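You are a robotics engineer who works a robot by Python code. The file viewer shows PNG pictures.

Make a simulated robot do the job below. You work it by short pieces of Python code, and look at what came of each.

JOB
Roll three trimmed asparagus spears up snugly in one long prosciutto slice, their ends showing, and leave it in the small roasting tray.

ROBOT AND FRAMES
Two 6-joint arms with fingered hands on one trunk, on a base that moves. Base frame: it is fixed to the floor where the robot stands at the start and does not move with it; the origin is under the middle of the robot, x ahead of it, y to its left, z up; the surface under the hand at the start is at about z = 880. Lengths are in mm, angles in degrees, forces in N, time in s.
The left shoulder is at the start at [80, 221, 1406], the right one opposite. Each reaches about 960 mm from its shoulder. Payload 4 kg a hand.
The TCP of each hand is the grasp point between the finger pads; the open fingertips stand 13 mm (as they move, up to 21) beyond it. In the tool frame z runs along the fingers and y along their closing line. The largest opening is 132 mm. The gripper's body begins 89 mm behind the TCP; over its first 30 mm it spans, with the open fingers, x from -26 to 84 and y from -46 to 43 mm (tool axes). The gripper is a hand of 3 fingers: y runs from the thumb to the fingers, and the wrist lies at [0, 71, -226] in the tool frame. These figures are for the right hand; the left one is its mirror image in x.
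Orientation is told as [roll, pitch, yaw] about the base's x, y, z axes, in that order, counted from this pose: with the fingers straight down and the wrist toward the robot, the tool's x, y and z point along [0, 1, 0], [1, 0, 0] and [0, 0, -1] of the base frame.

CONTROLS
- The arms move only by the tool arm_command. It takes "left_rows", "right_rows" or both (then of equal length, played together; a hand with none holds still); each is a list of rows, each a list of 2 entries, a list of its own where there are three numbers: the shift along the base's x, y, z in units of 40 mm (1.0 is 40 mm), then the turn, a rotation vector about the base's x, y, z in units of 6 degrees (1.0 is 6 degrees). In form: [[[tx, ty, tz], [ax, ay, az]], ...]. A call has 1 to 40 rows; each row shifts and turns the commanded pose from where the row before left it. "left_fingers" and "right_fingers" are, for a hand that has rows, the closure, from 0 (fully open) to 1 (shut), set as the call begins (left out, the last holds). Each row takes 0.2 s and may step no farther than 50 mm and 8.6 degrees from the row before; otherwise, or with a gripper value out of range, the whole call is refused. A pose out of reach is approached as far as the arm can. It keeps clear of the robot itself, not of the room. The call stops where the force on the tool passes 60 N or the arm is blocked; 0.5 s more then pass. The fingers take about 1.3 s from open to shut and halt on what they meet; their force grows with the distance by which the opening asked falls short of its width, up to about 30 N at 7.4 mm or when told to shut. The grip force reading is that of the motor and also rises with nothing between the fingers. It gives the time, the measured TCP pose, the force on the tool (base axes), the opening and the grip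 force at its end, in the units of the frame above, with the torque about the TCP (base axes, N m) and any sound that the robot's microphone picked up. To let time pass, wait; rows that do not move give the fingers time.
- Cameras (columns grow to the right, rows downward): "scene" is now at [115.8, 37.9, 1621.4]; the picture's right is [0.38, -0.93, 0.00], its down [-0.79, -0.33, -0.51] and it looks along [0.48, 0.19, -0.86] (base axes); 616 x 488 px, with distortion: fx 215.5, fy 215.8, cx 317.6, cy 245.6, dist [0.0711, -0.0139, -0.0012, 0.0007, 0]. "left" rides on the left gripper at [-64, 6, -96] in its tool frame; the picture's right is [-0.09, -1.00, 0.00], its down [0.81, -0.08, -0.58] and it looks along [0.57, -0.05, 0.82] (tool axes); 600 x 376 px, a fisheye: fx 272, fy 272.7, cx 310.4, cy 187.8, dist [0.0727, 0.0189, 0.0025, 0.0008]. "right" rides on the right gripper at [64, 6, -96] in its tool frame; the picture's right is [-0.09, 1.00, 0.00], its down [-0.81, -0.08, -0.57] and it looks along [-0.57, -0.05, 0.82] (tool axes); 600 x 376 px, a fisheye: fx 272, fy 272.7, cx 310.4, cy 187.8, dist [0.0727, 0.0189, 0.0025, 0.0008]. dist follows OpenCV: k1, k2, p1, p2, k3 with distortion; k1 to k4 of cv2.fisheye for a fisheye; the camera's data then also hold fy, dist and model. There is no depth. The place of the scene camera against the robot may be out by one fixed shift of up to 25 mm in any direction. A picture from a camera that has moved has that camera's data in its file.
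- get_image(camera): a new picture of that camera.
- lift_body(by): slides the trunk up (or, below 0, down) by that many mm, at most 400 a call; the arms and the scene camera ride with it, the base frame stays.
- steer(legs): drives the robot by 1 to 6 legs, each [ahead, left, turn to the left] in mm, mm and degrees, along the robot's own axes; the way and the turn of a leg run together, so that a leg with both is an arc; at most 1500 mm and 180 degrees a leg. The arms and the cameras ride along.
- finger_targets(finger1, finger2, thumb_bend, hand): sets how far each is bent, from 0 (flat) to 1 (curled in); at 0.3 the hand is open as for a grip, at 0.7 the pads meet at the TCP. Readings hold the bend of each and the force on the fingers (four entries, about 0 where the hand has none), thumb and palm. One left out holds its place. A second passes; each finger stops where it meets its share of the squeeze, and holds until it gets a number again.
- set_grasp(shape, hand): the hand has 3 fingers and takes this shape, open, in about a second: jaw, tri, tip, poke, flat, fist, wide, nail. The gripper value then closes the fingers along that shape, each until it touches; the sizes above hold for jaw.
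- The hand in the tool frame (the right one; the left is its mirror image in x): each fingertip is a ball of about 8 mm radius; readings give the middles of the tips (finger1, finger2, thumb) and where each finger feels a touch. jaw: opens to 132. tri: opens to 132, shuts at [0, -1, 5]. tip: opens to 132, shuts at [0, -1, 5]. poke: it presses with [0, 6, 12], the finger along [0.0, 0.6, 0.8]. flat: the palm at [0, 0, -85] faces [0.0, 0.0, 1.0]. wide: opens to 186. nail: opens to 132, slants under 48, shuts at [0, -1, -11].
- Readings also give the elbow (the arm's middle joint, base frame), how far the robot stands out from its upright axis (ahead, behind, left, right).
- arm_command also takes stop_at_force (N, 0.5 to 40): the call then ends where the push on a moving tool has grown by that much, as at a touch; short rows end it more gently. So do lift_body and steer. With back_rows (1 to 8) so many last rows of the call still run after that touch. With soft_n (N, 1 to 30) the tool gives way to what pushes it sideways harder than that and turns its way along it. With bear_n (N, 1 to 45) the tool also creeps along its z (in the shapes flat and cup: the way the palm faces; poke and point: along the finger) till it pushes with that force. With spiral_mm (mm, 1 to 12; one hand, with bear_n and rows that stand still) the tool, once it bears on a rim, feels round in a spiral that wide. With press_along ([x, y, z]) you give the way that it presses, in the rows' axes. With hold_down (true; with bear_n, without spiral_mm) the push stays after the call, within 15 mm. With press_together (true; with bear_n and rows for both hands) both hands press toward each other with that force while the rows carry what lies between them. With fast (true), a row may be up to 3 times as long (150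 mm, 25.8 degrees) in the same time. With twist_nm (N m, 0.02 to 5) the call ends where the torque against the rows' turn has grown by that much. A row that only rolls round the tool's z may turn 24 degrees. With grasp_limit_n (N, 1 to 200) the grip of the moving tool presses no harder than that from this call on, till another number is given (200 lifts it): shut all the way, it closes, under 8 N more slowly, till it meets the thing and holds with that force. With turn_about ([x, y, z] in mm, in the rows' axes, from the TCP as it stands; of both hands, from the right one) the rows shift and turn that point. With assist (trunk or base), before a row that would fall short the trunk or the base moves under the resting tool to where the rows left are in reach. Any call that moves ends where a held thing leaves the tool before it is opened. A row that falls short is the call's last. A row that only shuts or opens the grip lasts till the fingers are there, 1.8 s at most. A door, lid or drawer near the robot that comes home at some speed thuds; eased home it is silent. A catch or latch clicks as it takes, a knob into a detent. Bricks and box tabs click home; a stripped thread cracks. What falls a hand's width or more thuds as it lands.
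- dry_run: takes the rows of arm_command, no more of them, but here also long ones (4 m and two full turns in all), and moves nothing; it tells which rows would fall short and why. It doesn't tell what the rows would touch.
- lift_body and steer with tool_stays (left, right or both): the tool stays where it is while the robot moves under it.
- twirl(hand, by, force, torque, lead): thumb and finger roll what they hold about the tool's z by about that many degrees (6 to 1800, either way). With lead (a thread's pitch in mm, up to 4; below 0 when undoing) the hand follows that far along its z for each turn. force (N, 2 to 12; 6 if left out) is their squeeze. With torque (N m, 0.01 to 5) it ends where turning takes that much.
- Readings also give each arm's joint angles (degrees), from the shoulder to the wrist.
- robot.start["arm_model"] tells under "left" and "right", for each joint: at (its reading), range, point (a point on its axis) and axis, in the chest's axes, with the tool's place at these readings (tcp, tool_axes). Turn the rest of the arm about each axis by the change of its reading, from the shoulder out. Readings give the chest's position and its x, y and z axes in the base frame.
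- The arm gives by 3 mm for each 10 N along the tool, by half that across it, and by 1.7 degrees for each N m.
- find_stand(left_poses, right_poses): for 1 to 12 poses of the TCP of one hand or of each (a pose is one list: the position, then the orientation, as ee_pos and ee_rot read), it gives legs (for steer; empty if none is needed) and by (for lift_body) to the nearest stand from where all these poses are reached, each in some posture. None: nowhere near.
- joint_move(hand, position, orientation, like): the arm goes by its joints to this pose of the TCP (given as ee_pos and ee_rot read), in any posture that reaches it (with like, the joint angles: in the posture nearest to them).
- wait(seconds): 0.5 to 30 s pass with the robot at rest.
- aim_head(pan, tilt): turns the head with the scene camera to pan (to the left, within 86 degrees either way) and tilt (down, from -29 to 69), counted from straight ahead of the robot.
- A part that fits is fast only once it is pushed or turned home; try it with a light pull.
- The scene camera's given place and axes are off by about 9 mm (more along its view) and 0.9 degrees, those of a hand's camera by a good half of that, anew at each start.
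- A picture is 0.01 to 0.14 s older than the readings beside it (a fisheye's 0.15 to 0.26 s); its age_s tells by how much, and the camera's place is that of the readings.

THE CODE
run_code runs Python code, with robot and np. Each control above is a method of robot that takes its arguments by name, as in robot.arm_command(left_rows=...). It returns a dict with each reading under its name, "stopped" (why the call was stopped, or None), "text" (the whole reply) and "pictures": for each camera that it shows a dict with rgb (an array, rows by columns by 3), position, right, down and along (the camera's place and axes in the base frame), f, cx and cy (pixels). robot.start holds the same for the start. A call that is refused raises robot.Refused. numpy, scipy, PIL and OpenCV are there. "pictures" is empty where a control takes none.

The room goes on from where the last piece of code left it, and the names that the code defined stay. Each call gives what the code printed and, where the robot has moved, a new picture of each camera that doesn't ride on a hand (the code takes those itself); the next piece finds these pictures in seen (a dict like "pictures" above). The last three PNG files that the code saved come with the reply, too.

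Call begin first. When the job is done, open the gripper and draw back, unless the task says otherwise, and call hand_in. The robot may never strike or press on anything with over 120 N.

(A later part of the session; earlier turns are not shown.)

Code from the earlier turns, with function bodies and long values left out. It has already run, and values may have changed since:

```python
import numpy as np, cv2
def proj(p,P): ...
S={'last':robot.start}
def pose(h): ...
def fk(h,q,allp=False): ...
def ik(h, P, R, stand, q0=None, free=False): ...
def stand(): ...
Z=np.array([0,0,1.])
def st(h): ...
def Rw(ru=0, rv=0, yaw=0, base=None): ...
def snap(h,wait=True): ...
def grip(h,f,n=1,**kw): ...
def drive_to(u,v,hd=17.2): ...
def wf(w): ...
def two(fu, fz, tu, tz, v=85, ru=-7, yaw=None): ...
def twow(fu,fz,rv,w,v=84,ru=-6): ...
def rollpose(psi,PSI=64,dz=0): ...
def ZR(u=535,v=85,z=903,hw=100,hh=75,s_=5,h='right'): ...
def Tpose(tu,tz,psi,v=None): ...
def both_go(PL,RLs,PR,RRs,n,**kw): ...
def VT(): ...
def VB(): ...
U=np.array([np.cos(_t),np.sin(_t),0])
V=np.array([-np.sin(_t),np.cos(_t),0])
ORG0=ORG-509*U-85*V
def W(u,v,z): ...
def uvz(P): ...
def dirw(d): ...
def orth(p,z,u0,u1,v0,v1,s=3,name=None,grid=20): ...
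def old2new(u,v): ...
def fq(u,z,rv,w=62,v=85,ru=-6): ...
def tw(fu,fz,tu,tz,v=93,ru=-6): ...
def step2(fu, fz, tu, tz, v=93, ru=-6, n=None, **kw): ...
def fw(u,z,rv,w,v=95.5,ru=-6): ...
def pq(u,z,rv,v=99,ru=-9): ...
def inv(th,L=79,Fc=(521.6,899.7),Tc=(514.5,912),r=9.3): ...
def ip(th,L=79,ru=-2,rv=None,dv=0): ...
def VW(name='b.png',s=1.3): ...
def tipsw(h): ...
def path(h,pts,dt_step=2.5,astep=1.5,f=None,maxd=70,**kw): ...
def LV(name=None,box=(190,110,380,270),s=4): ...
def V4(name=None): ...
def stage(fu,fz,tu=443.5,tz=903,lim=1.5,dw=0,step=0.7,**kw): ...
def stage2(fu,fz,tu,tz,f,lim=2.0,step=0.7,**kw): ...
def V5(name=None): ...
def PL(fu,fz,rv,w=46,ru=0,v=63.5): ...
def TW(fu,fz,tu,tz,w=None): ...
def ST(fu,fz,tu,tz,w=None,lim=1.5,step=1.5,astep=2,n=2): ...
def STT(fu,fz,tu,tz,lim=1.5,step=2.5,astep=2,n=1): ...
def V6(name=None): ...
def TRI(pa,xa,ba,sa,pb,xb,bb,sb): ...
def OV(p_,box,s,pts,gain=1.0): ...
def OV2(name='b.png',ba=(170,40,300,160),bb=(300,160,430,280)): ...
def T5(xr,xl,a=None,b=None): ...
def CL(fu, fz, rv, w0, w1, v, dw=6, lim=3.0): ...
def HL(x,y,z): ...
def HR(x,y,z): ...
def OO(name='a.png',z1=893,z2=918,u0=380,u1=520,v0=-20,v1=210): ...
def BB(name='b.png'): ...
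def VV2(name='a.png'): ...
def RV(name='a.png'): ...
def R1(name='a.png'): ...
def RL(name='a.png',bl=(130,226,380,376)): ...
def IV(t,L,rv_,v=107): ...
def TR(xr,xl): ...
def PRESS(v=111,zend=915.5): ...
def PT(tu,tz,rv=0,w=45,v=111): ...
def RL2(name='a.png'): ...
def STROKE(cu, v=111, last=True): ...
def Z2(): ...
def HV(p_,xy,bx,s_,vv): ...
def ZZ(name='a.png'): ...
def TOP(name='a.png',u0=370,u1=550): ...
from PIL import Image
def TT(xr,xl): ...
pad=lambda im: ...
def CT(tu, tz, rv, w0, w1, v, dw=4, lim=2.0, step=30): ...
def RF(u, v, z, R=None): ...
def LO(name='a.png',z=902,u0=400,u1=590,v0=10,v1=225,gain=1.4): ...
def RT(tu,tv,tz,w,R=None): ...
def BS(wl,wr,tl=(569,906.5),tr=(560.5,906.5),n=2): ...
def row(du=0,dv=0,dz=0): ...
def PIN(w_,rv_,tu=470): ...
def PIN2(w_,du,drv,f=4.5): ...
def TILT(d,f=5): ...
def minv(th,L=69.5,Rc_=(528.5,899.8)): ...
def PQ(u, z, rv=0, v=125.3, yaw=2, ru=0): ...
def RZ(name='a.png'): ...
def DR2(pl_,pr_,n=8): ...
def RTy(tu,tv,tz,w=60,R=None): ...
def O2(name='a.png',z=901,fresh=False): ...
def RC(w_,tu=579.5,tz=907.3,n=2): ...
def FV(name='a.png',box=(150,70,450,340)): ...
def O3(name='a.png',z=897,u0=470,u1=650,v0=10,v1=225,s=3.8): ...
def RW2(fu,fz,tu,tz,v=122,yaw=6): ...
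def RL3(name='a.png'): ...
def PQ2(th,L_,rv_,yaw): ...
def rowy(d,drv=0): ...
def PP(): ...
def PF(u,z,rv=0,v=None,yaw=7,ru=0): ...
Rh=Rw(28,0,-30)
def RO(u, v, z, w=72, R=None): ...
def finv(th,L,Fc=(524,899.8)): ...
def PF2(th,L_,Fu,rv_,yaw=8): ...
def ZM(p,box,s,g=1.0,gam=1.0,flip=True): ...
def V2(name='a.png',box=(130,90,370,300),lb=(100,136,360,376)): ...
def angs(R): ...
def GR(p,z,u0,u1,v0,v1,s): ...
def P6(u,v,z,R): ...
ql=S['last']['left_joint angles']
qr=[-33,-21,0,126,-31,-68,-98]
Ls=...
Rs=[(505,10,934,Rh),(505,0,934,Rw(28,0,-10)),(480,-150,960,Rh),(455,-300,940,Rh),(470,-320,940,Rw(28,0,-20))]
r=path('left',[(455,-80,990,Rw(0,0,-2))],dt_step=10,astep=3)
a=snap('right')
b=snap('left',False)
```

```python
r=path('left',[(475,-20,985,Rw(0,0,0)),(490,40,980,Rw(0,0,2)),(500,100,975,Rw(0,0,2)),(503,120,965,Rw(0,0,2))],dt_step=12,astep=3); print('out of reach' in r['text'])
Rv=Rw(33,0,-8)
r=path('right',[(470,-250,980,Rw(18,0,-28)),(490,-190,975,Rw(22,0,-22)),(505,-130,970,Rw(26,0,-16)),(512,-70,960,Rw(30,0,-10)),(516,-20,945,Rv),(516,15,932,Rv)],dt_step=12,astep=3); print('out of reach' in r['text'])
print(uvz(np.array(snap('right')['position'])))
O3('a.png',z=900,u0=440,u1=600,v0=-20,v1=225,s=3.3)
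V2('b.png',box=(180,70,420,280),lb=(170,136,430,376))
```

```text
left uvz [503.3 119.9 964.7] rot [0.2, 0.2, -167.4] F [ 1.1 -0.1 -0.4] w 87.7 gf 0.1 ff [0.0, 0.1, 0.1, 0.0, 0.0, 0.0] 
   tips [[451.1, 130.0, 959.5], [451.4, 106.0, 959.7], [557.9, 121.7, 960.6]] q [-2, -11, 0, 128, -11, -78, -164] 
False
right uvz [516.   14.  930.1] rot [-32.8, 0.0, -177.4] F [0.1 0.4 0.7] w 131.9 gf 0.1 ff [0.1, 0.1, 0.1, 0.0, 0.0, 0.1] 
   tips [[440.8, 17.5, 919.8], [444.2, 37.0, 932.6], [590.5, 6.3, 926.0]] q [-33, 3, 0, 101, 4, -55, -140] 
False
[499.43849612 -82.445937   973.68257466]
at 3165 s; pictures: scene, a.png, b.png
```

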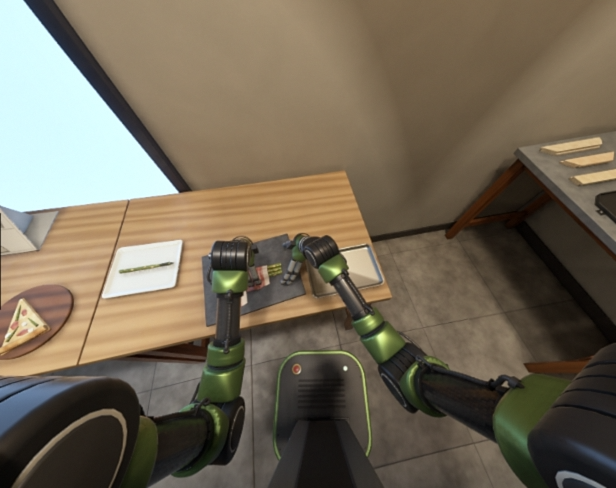

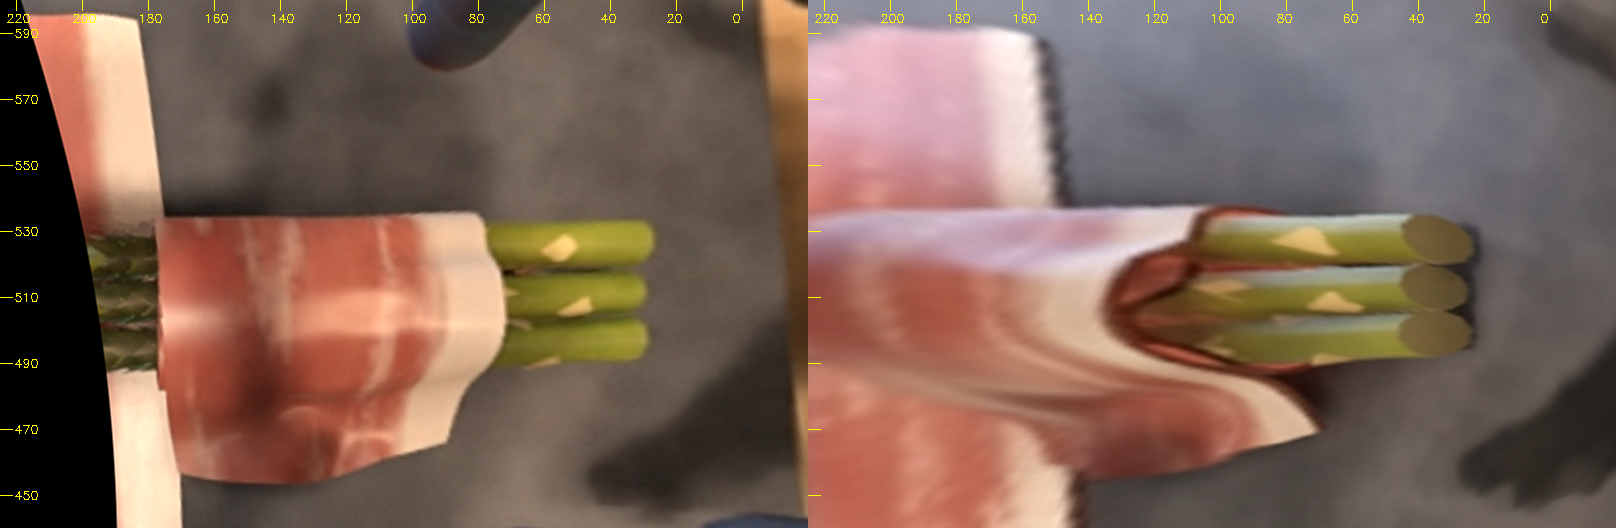

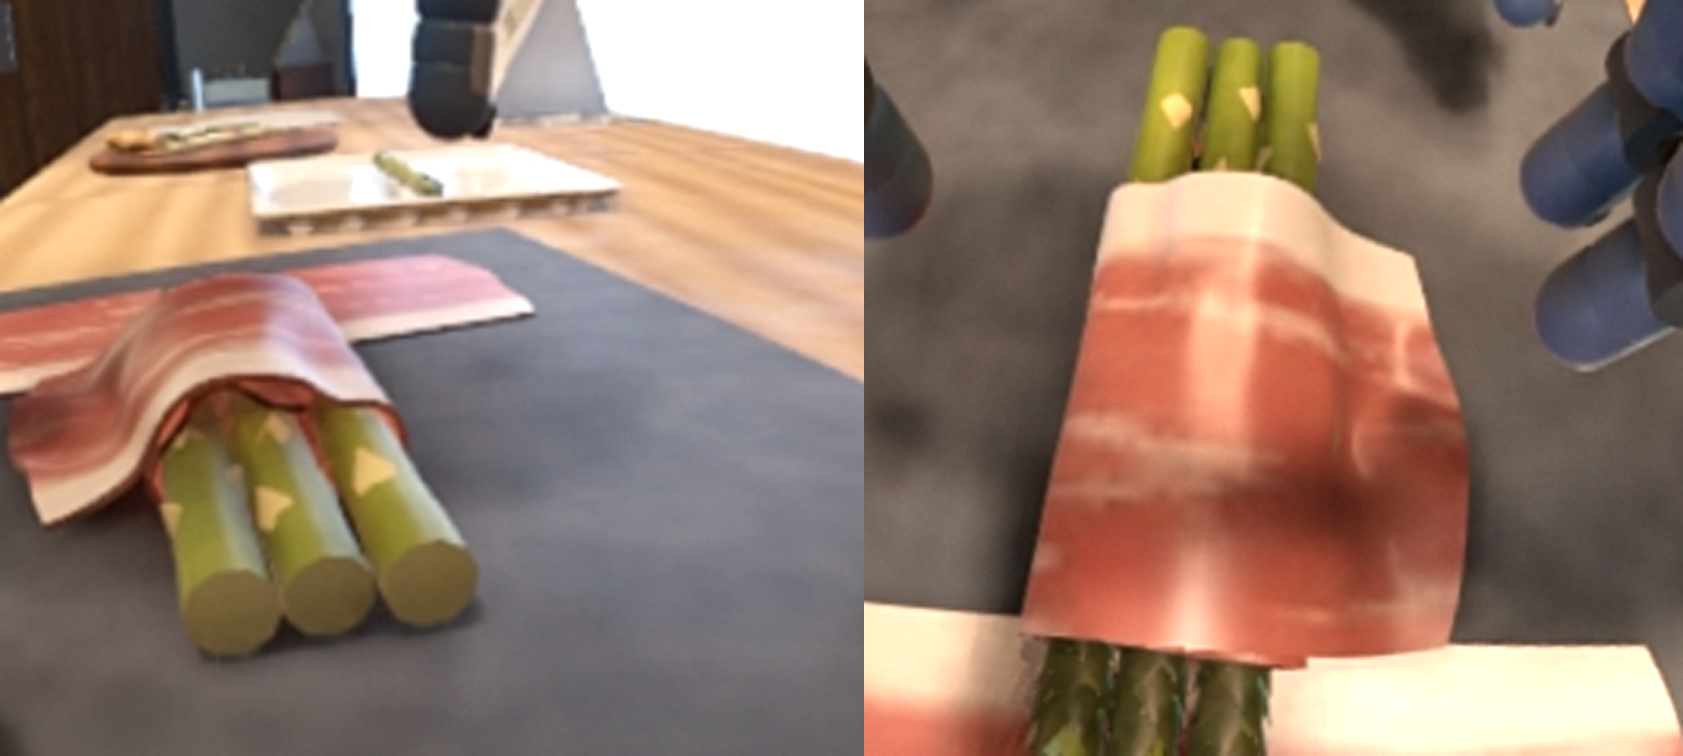

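```python
a=snap('right'); S['R']=a
def XS(p,v,u0=440,u1=560,z0=880,z1=935,s=12,gam=0.75):
    # picture projected onto the upright plane v=const
    uu,zz=np.meshgrid(np.arange(u0,u1,1/s),np.arange(z1,z0,-1/s))
    P=ORG0+uu[...,None]*U+v*V+zz[...,None]*Z
    c=np.array(proj(p,P.reshape(-1,3))).reshape(-1,2).astype(np.float32).reshape(*uu.shape,2)
    im=cv2.remap(p['rgb'],c[...,0],c[...,1],cv2.INTER_CUBIC)
    im=(255*(im/255.)**gam).astype(np.uint8).copy()
    for u in range(10*(u0//10+1),u1,10):
        x=int((u-u0)*s); cv2.line(im,(x,0),(x,10),(255,255,0),1); cv2.putText(im,str(u),(x-12,24),0,0.45,(255,255,0),1)
    for z in range(10*(z0//10+1),z1,10):
        y=int((z1-z)*s); cv2.line(im,(0,y),(12,y),(255,255,0),1); cv2.putText(im,str(z),(14,y+4),0,0.45,(255,255,0),1)
    return im
Image.fromarray(XS(a,80)).save('a.png')
```

```text
at 3166 s; pictures: scene, a.png
```

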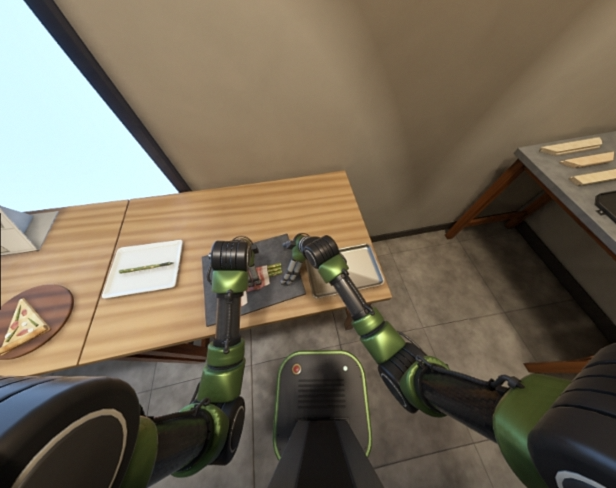

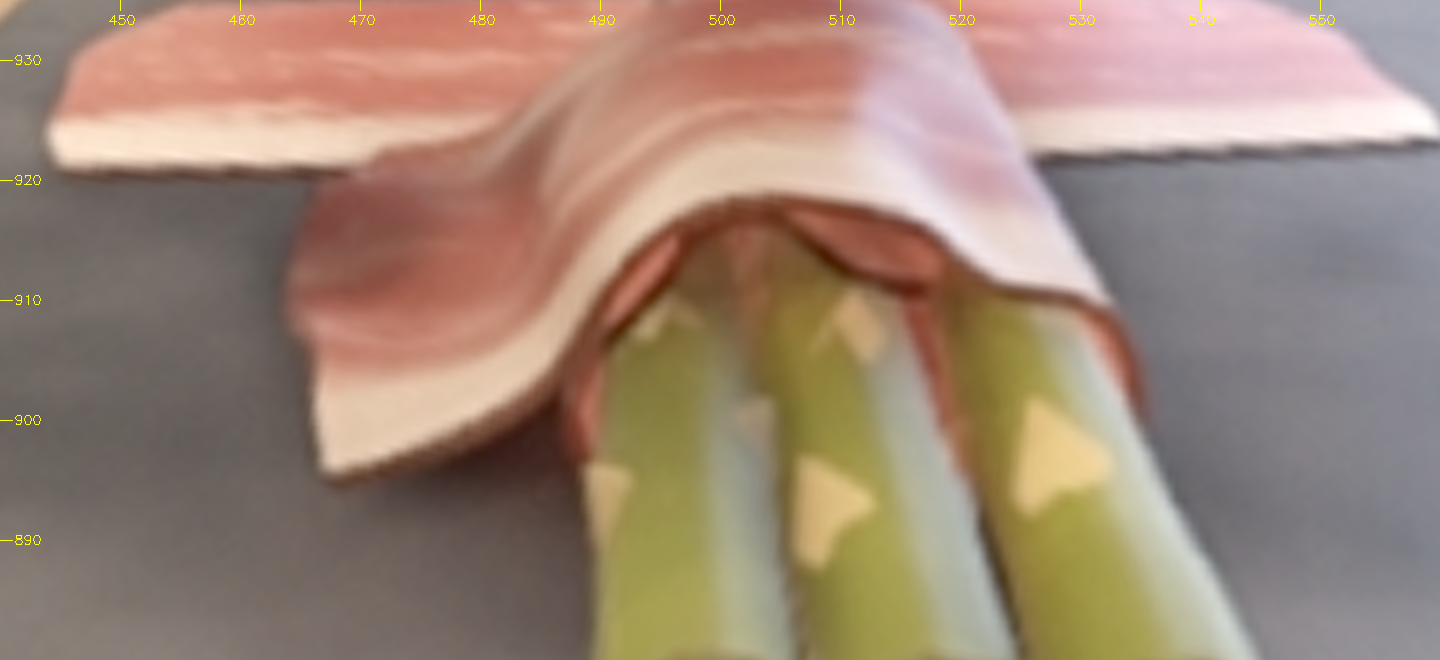

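```python
Rg=Rw(0,2,1.5)
r=grip('left',wf(64),n=1,grasp_limit_n=2.0)
r=path('left',[(510.5,119,935,Rg),(510.5,119,918,Rg)],dt_step=3); print('out of reach' in r['text'])
def EV(name='a.png',v=80,u0=440,u1=570,z0=875,z1=945,s=8):
    a=snap('right'); b=snap('left',False); S['R'],S['L']=a,b
    i1=XS(a,v,u0,u1,z0,z1,s); i2=OV(b,(170,136,430,376),2.33,[],1.5); h=min(i1.shape[0],i2.shape[0])
    Image.fromarray(np.hstack([i1[:h],i2[:h]])).save(name)
EV('a.png',v=110)
```

```text
left uvz [511.  118.6 919.7] rot [-0.5, -2.2, -167.9] F [-0.3 -0.8  0.3] w 64.1 gf 0.0 ff [0.1, 0.0, 0.1, 0.1, 0.0, 0.1] 
   tips [[469.5, 129.8, 916.6], [469.8, 105.3, 916.2], [552.5, 119.7, 914.6]] q [-2, -10, 0, 120, -11, -73, -164] 
False
at 3172 s; pictures: scene, a.png
```

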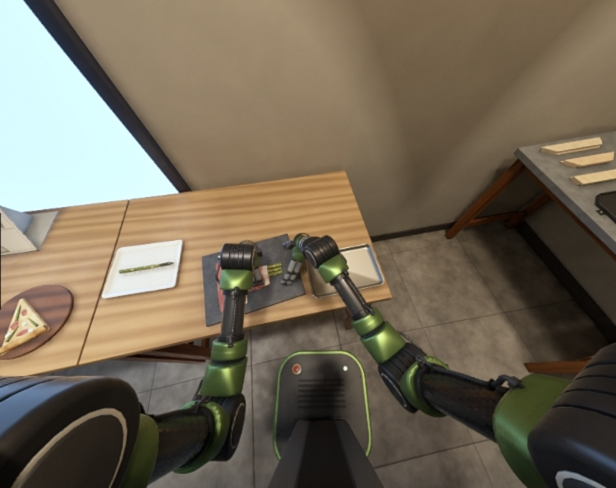

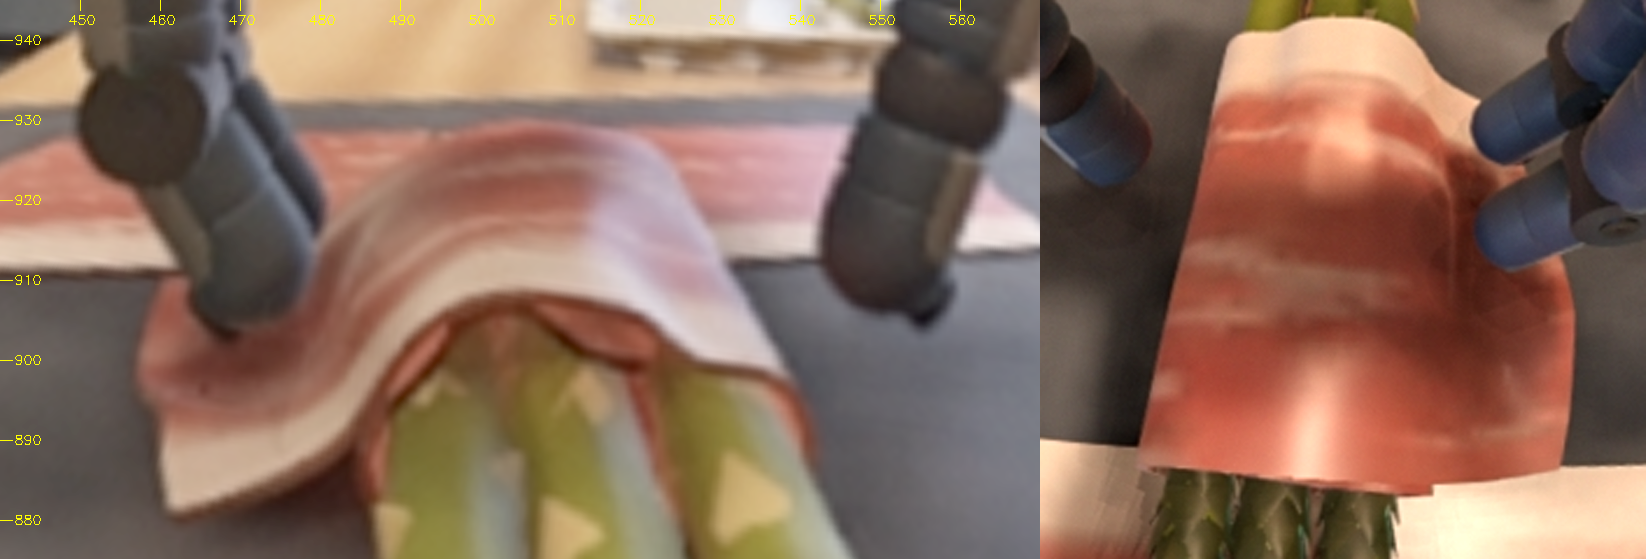

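```python
r=path('left',[(510.5,119,907.5,Rg)],dt_step=1.2,stop_at_force=2.5); print(r['stopped'])
EV('a.png',v=110)
```

```text
left uvz [511.  120.  906.4] rot [0.2, -1.8, -167.9] F [-0.1  0.3  1.6] w 64.1 gf 0.2 ff [0.0, 0.1, 0.0, 0.0, 1.7, 0.0] 
   tips [[469.6, 131.2, 902.8], [469.8, 106.7, 902.7], [552.6, 121.1, 901.6]] q [-2, -11, 0, 118, -10, -70, -164] 
None
at 3175 s; pictures: scene, a.png
```

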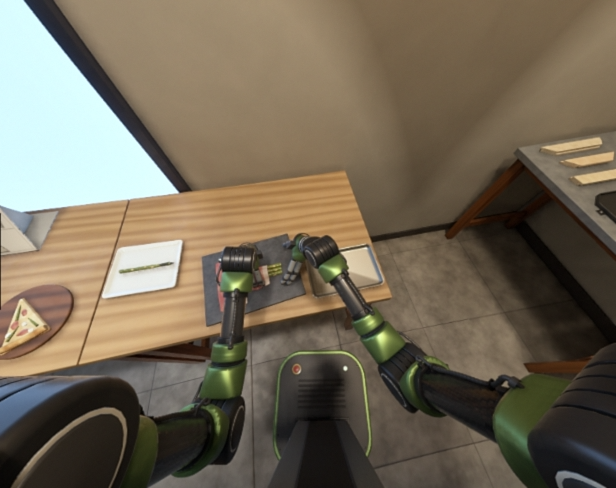

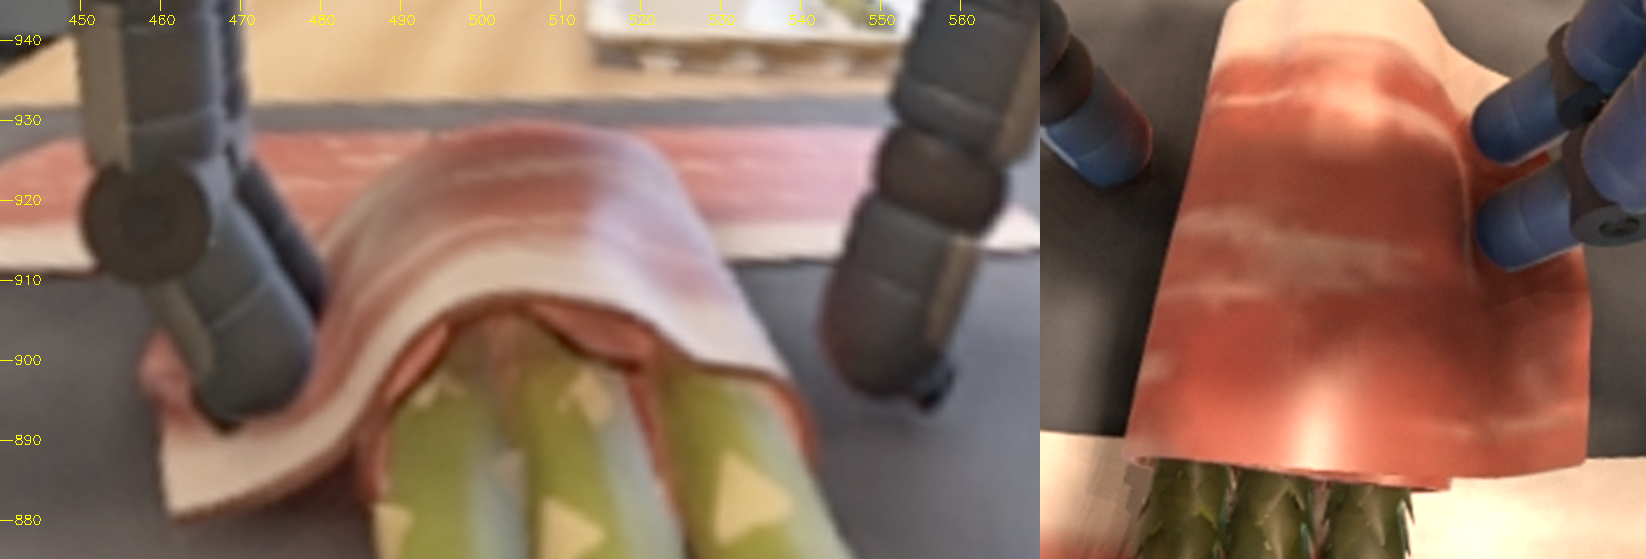

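```python
Rg=Rw(0,1,1.5)
r=path('left',[(510.5,119.5,906.6,Rg)],dt_step=1.2)
r=grip('left',wf(52),n=2,grasp_limit_n=2.0); st('left')
EV('a.png',v=110)
r=grip('left',wf(40),n=3,grasp_limit_n=2.0); st('left')
EV('b.png',v=110)
```

```text
left uvz [510.6 119.7 906.4] rot [0.2, -1.1, -167.7] F [-0.4  0.8  3.7] w 65.0 gf 0.1 ff [0.1, 0.1, 0.0, 0.1, 2.8, 0.1] 
   tips [[469.1, 130.7, 902.3], [469.5, 106.2, 902.2], [551.8, 120.8, 900.4]] q [-2, -11, 0, 118, -11, -70, -163] 
left uvz [510.8 119.9 906.9] rot [0.3, -1.2, -167.8] F [-0.4 -0.6  1.7] w 52.0 gf 0.0 ff [0.0, 0.0, 0.0, 0.0, 1.8, 0.0] 
   tips [[476.2, 131.1, 902.5], [477.7, 107.1, 902.6], [545.3, 120.3, 902.1]] q [-2, -11, 0, 118, -10, -70, -164] 
left uvz [511.  119.9 906.9] rot [0.2, -1.2, -167.8] F [-0.3 -0.6  2.4] w 46.5 gf 1.7 ff [0.0, 0.1, 0.1, 0.1, 1.3, 0.1] 
   tips [[478.0, 130.9, 902.3], [479.3, 106.2, 903.2], [542.6, 121.5, 902.4]] q [-2, -11, 0, 118, -10, -70, -164]
at 3179 s; pictures: scene, a.png, b.png
```

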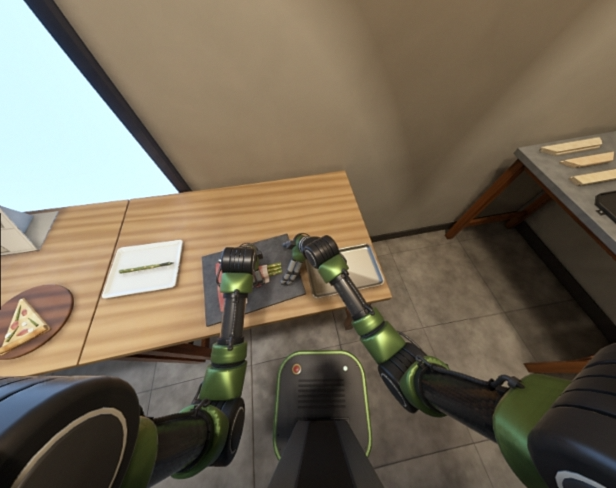

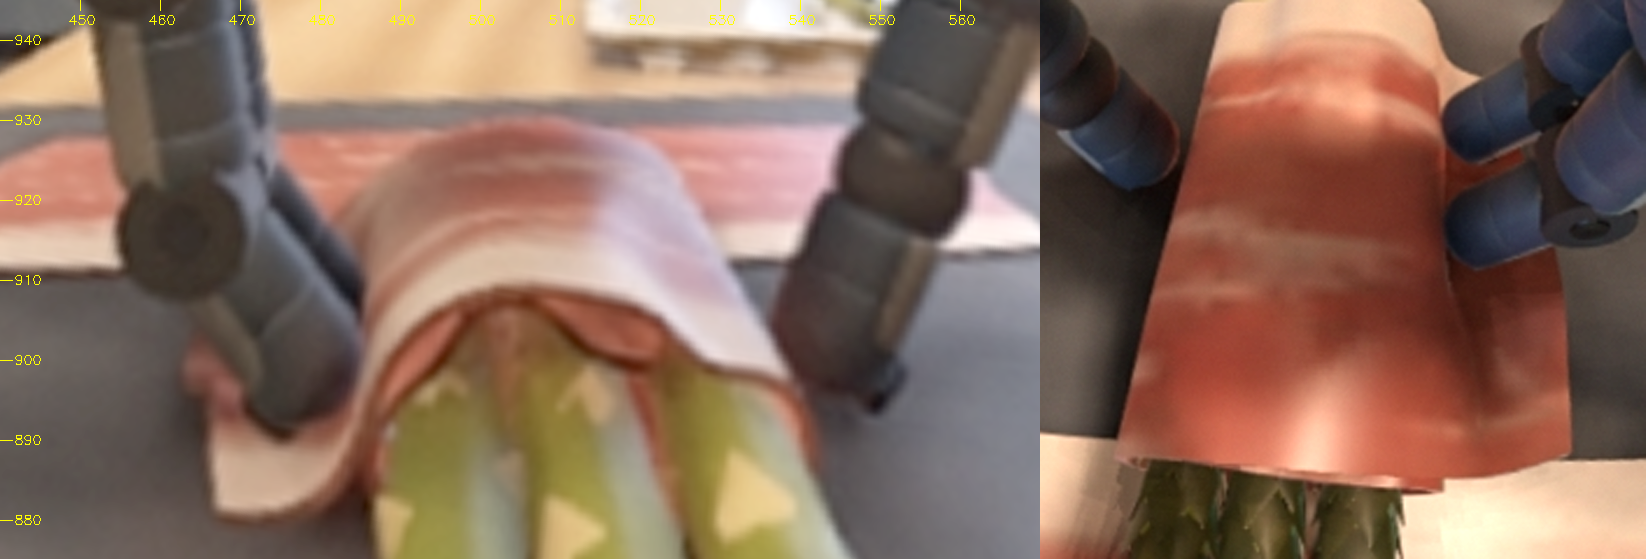

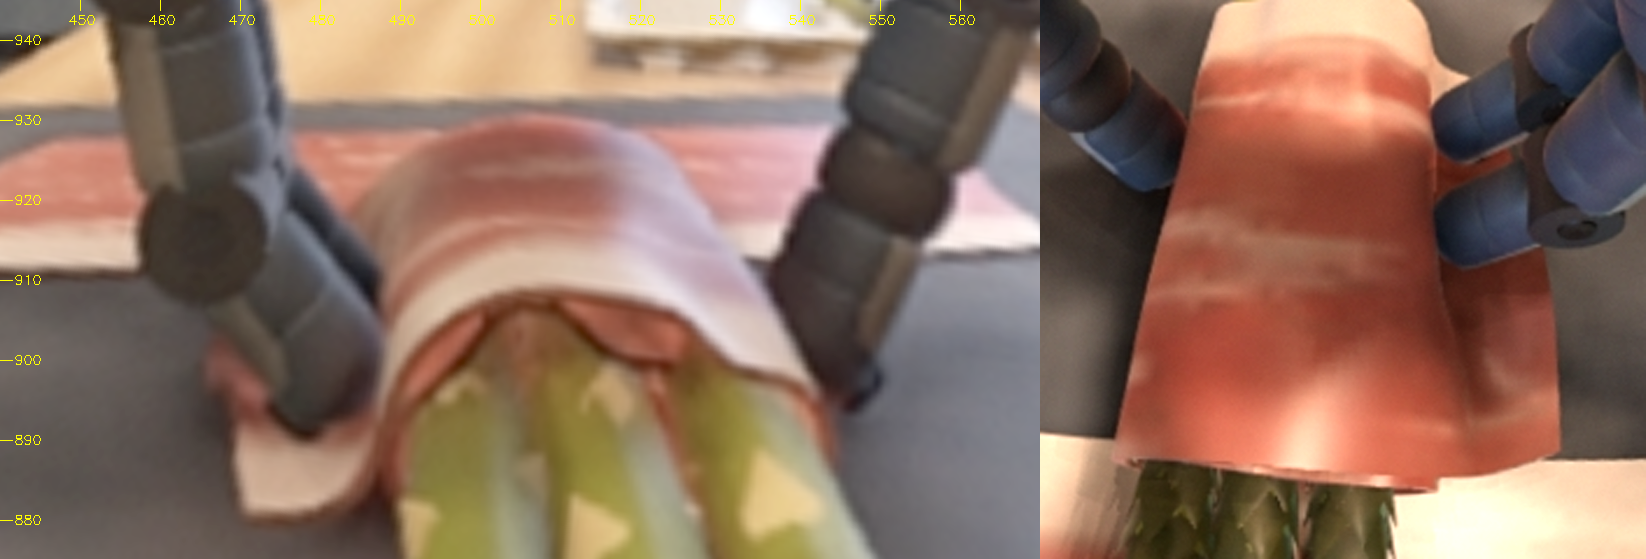

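```python
r=grip('left',wf(20),n=3,grasp_limit_n=2.5); st('left')
r=path('left',[(510.8,119.9,914,Rg)],dt_step=1.0); print(r['stopped'])
EV('a.png',v=110)
```

```text
left uvz [510.9 120.  906.5] rot [0.2, -1.2, -167.8] F [-0.7 -1.1  1.6] w 47.3 gf 2.6 ff [0.0, 0.1, 0.0, 0.1, 1.0, 0.1] 
   tips [[479.8, 131.0, 903.0], [479.8, 107.6, 902.1], [542.5, 121.5, 902.0]] q [-2, -11, 0, 118, -10, -70, -164] 
left uvz [509.3 118.7 911.8] rot [-0.1, -0.9, -168.4] F [-0.3  0.3 -1.7] w 47.0 gf 2.6 ff [0.1, 0.1, 0.1, 0.0, 0.0, 0.1] 
   tips [[478.3, 130.2, 908.2], [478.0, 106.7, 907.2], [540.9, 120.0, 907.5]] q [-2, -11, 0, 120, -10, -70, -164] 
None
at 3182 s; pictures: scene, a.png
```

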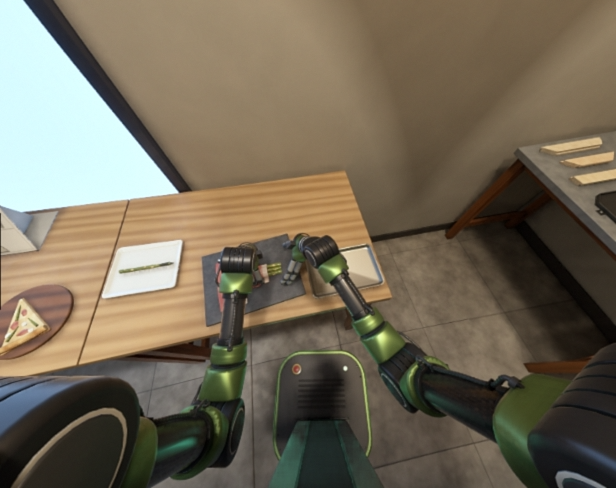

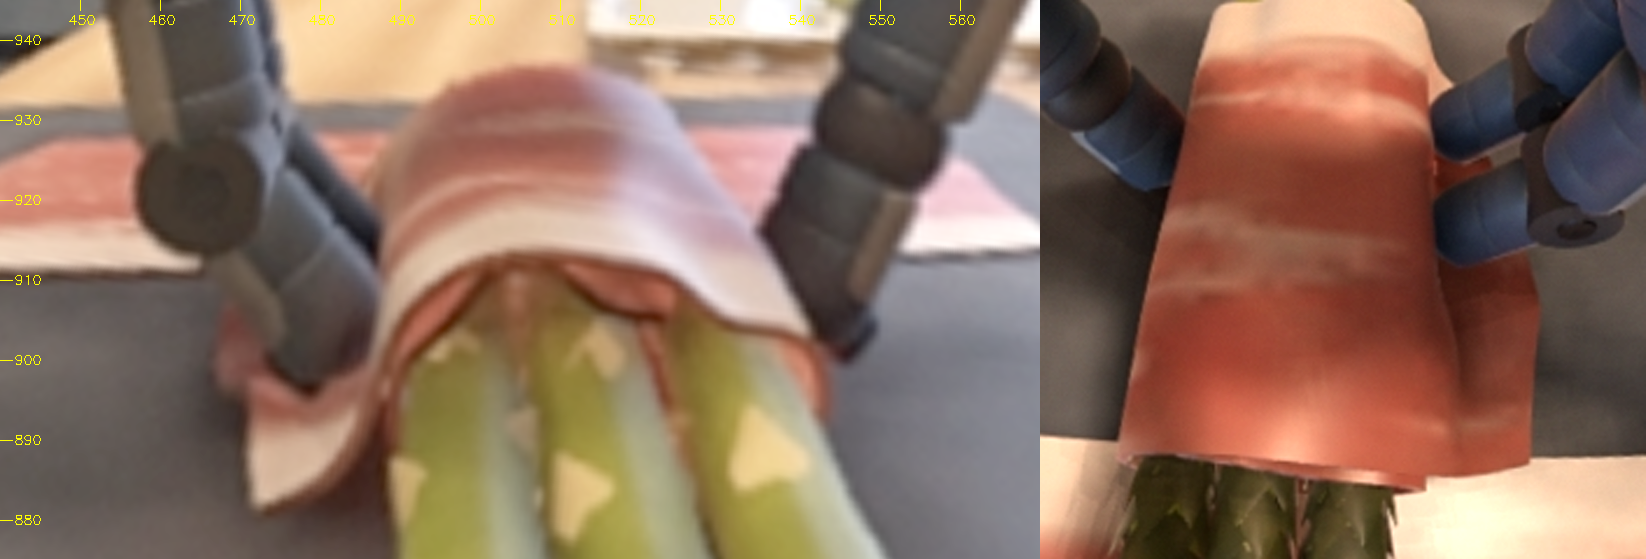

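```python
r=path('left',[(510,119,925,Rg)],dt_step=1.3); print(r['stopped'])
V2('a.png',box=(180,50,420,260),lb=(170,136,430,376))
Image.fromarray(XS(S['R'],80,440,570,880,950,10)).save('b.png')
```

```text
left uvz [511.5 118.3 925.6] rot [0.0, -0.9, -168.0] F [ 0.7  1.  -0.5] w 47.0 gf 2.7 ff [0.1, 0.0, 0.1, 0.0, 0.0, 0.1] 
   tips [[480.5, 129.5, 922.0], [480.3, 106.1, 921.0], [543.1, 119.7, 921.3]] q [-2, -11, 0, 121, -11, -73, -164] 
None
at 3186 s; pictures: scene, a.png, b.png
```

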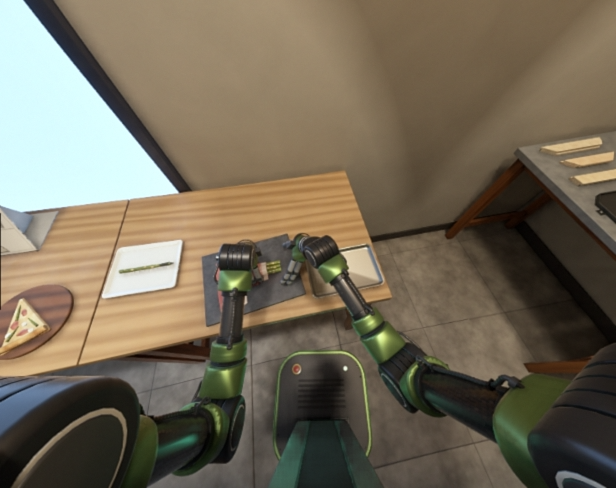

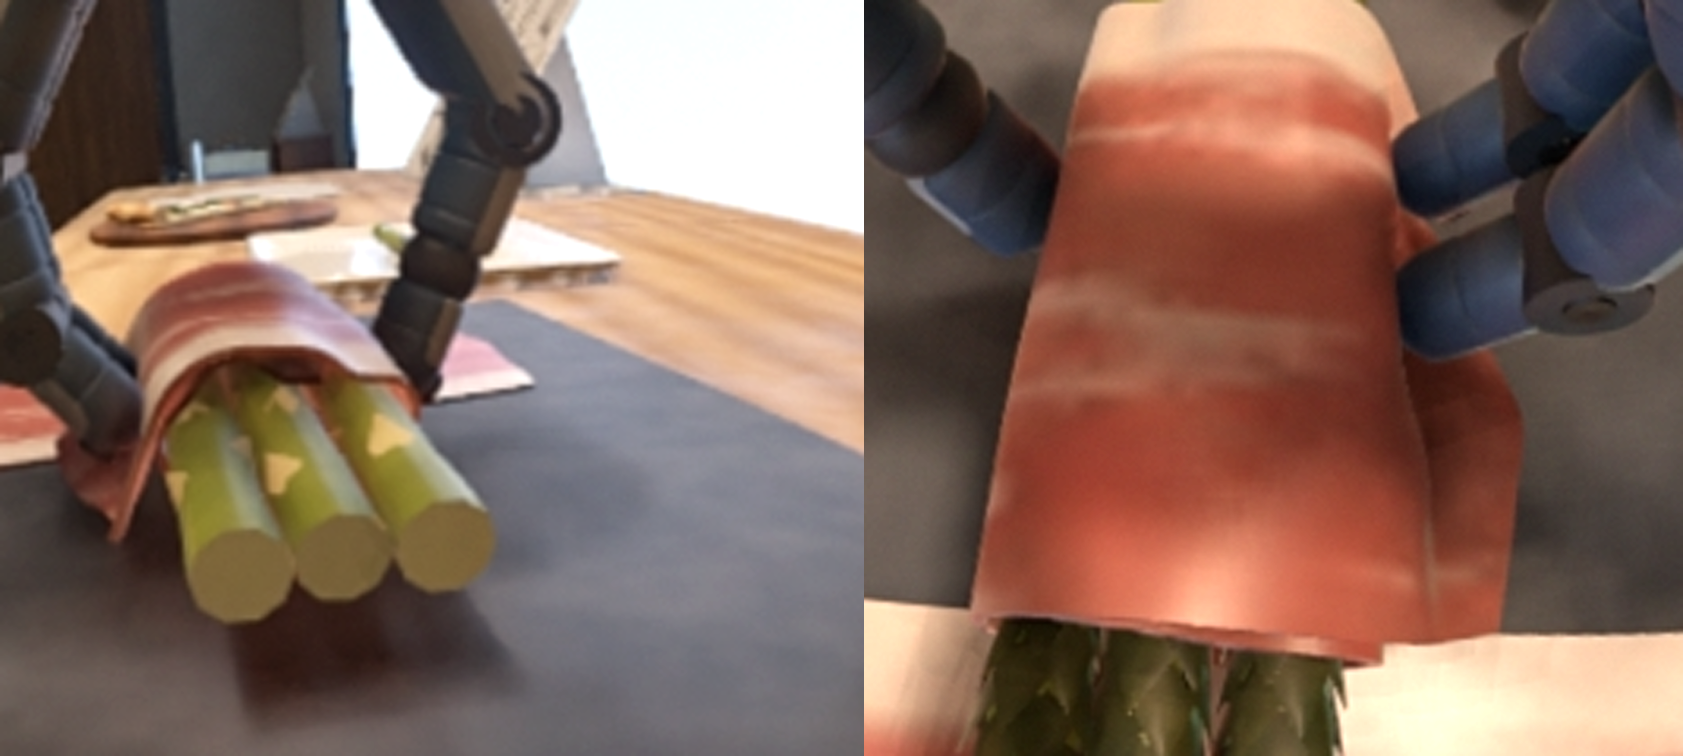

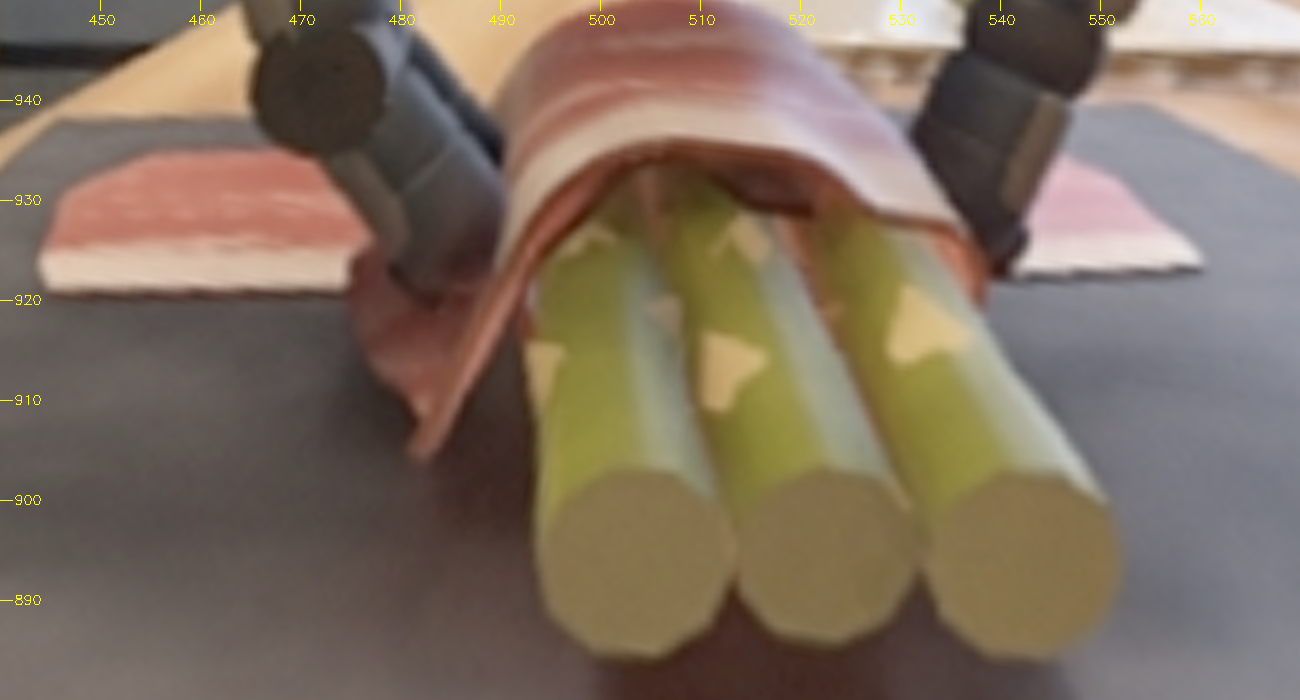

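```python
r=path('left',[(511,118.5,940,Rg)],dt_step=1.5); print(r['stopped'])
V2('a.png',box=(180,30,420,240),lb=(170,136,430,376))
Rv2=Rw(25,0,-30)
DR2([(540,100,942,Rg),(590,0,942,Rw(0,0,0)),(600,-100,942,Rw(0,0,-1)),(595,-195,940,Rw(0,-25,-1.3)),(550,-195,924,Rw(0,-25,-1.3)),(500,-195,912,Rw(0,-25,-1.3)),(470,-195,900,Rw(0,0,-1.3))],
    [(520,-30,945,Rv),(540,-140,960,Rw(28,0,-14)),(540,-240,960,Rw(28,0,-20)),(530,-320,950,Rw(28,0,-25)),(510,-320,945,Rw(28,0,-25)),(480,-320,945,Rw(28,0,-25)),(460,-320,945,Rw(28,0,-28))],n=4)
```

```text
left uvz [513.1 118.6 941.2] rot [-0.1, -1.4, -167.9] F [ 0.2  0.4 -0.5] w 47.0 gf 2.6 ff [0.0, 0.0, 0.0, 0.0, 0.0, 0.0] 
   tips [[482.0, 129.8, 937.9], [481.9, 106.4, 936.8], [544.7, 120.1, 936.6]] q [-2, -10, 0, 123, -10, -76, -165] 
None
every row is in reach
left fingertips at the last pose, as now bent (base frame): [[436.0, -34.0, 895.0], [440.0, -58.0, 895.0], [500.0, -36.0, 896.0]]
right fingertips at the last pose, as now bent (base frame): [[410.0, -150.0, 936.0], [417.0, -130.0, 947.0], [556.0, -185.0, 942.0]]
--
at 3189 s; pictures: scene, a.png
```

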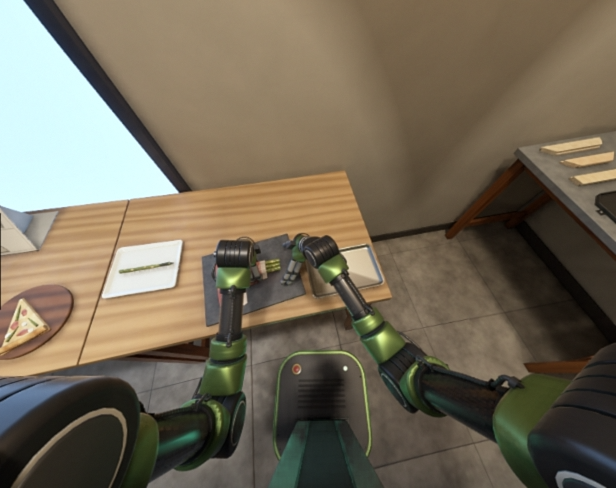

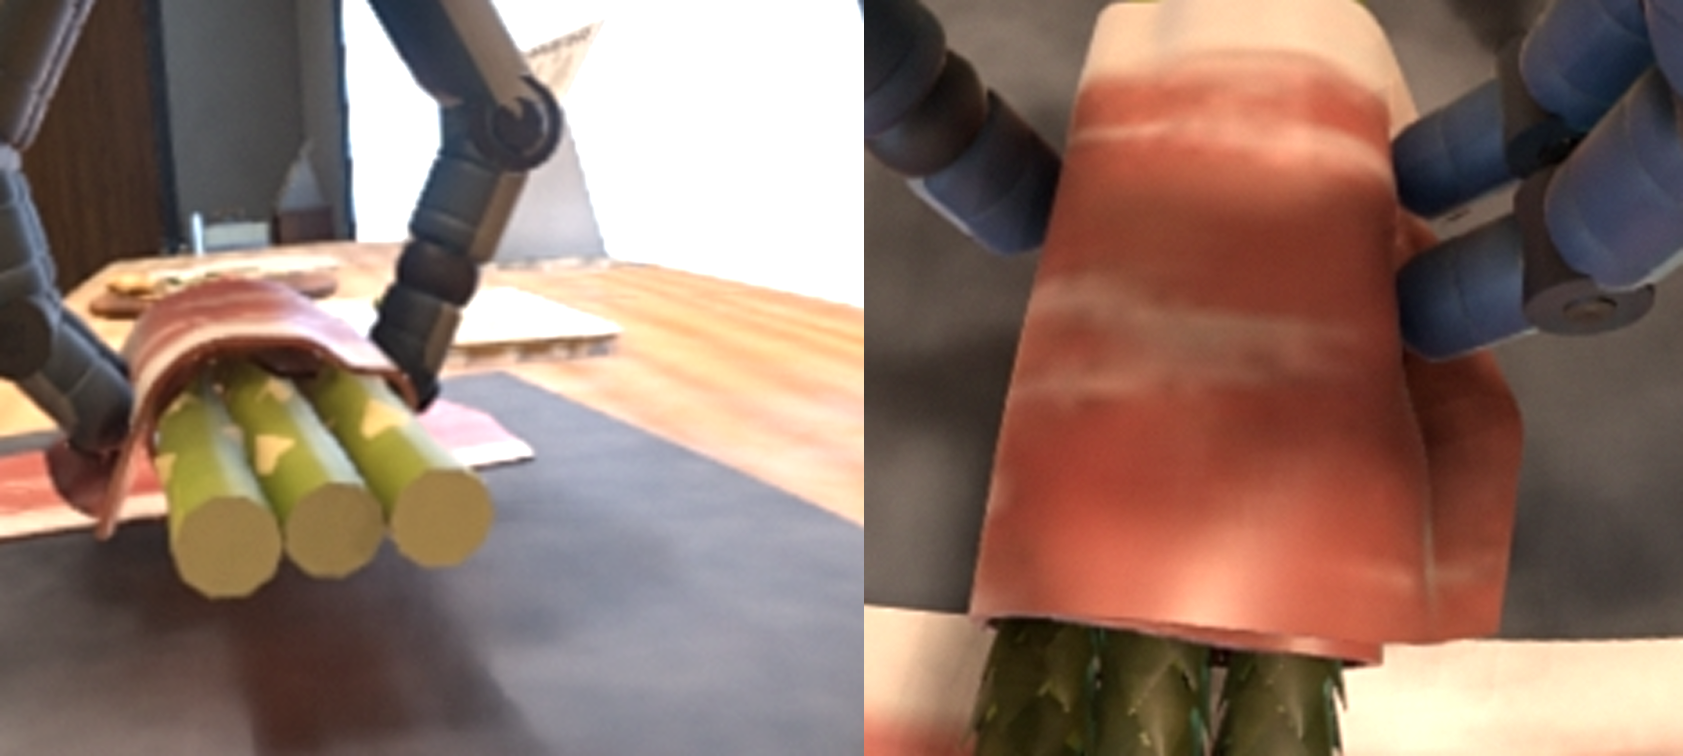

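```python
a,b=S['R'],S['L']
bxR=(180,30,420,240); bxL=(170,136,430,376)
P,R=pose('left'); c=uvz(P)
for xa,xb in [((47,455),(1521-864,420)),((47,455),(1502-864,632)),((58,492),(1521-864,420)),((58,492),(1502-864,632)),((75,505),(1490-864,360))]:
    X,e=TRI(a,xa,bxR,3.6,b,xb,bxL,3.15); print(xa,xb,X,np.round(X-c,1),e)
Image.fromarray(ZM(a,(340,180,440,290),9,1.1,0.6)).save('a.png')
Image.fromarray(XS(a,125,440,570,890,960,10,gam=0.6)).save('b.png')
```

```text
(47, 455) (657, 420) [465.  141.9 919.7] [-48.   22.7 -21.4] 0.94
(47, 455) (638, 632) [462.9 172.1 911.6] [-50.1  52.9 -29.5] 1.6
(58, 492) (657, 420) [464.5 139.4 911.9] [-48.5  20.2 -29.2] 2.94
(58, 492) (638, 632) [462.2 171.3 902.1] [-50.8  52.1 -39. ] 0.52
(75, 505) (626, 360) [469.3 129.1 911.2] [-43.7   9.9 -29.9] 2.89
at 3189 s; pictures: a.png, b.png
```

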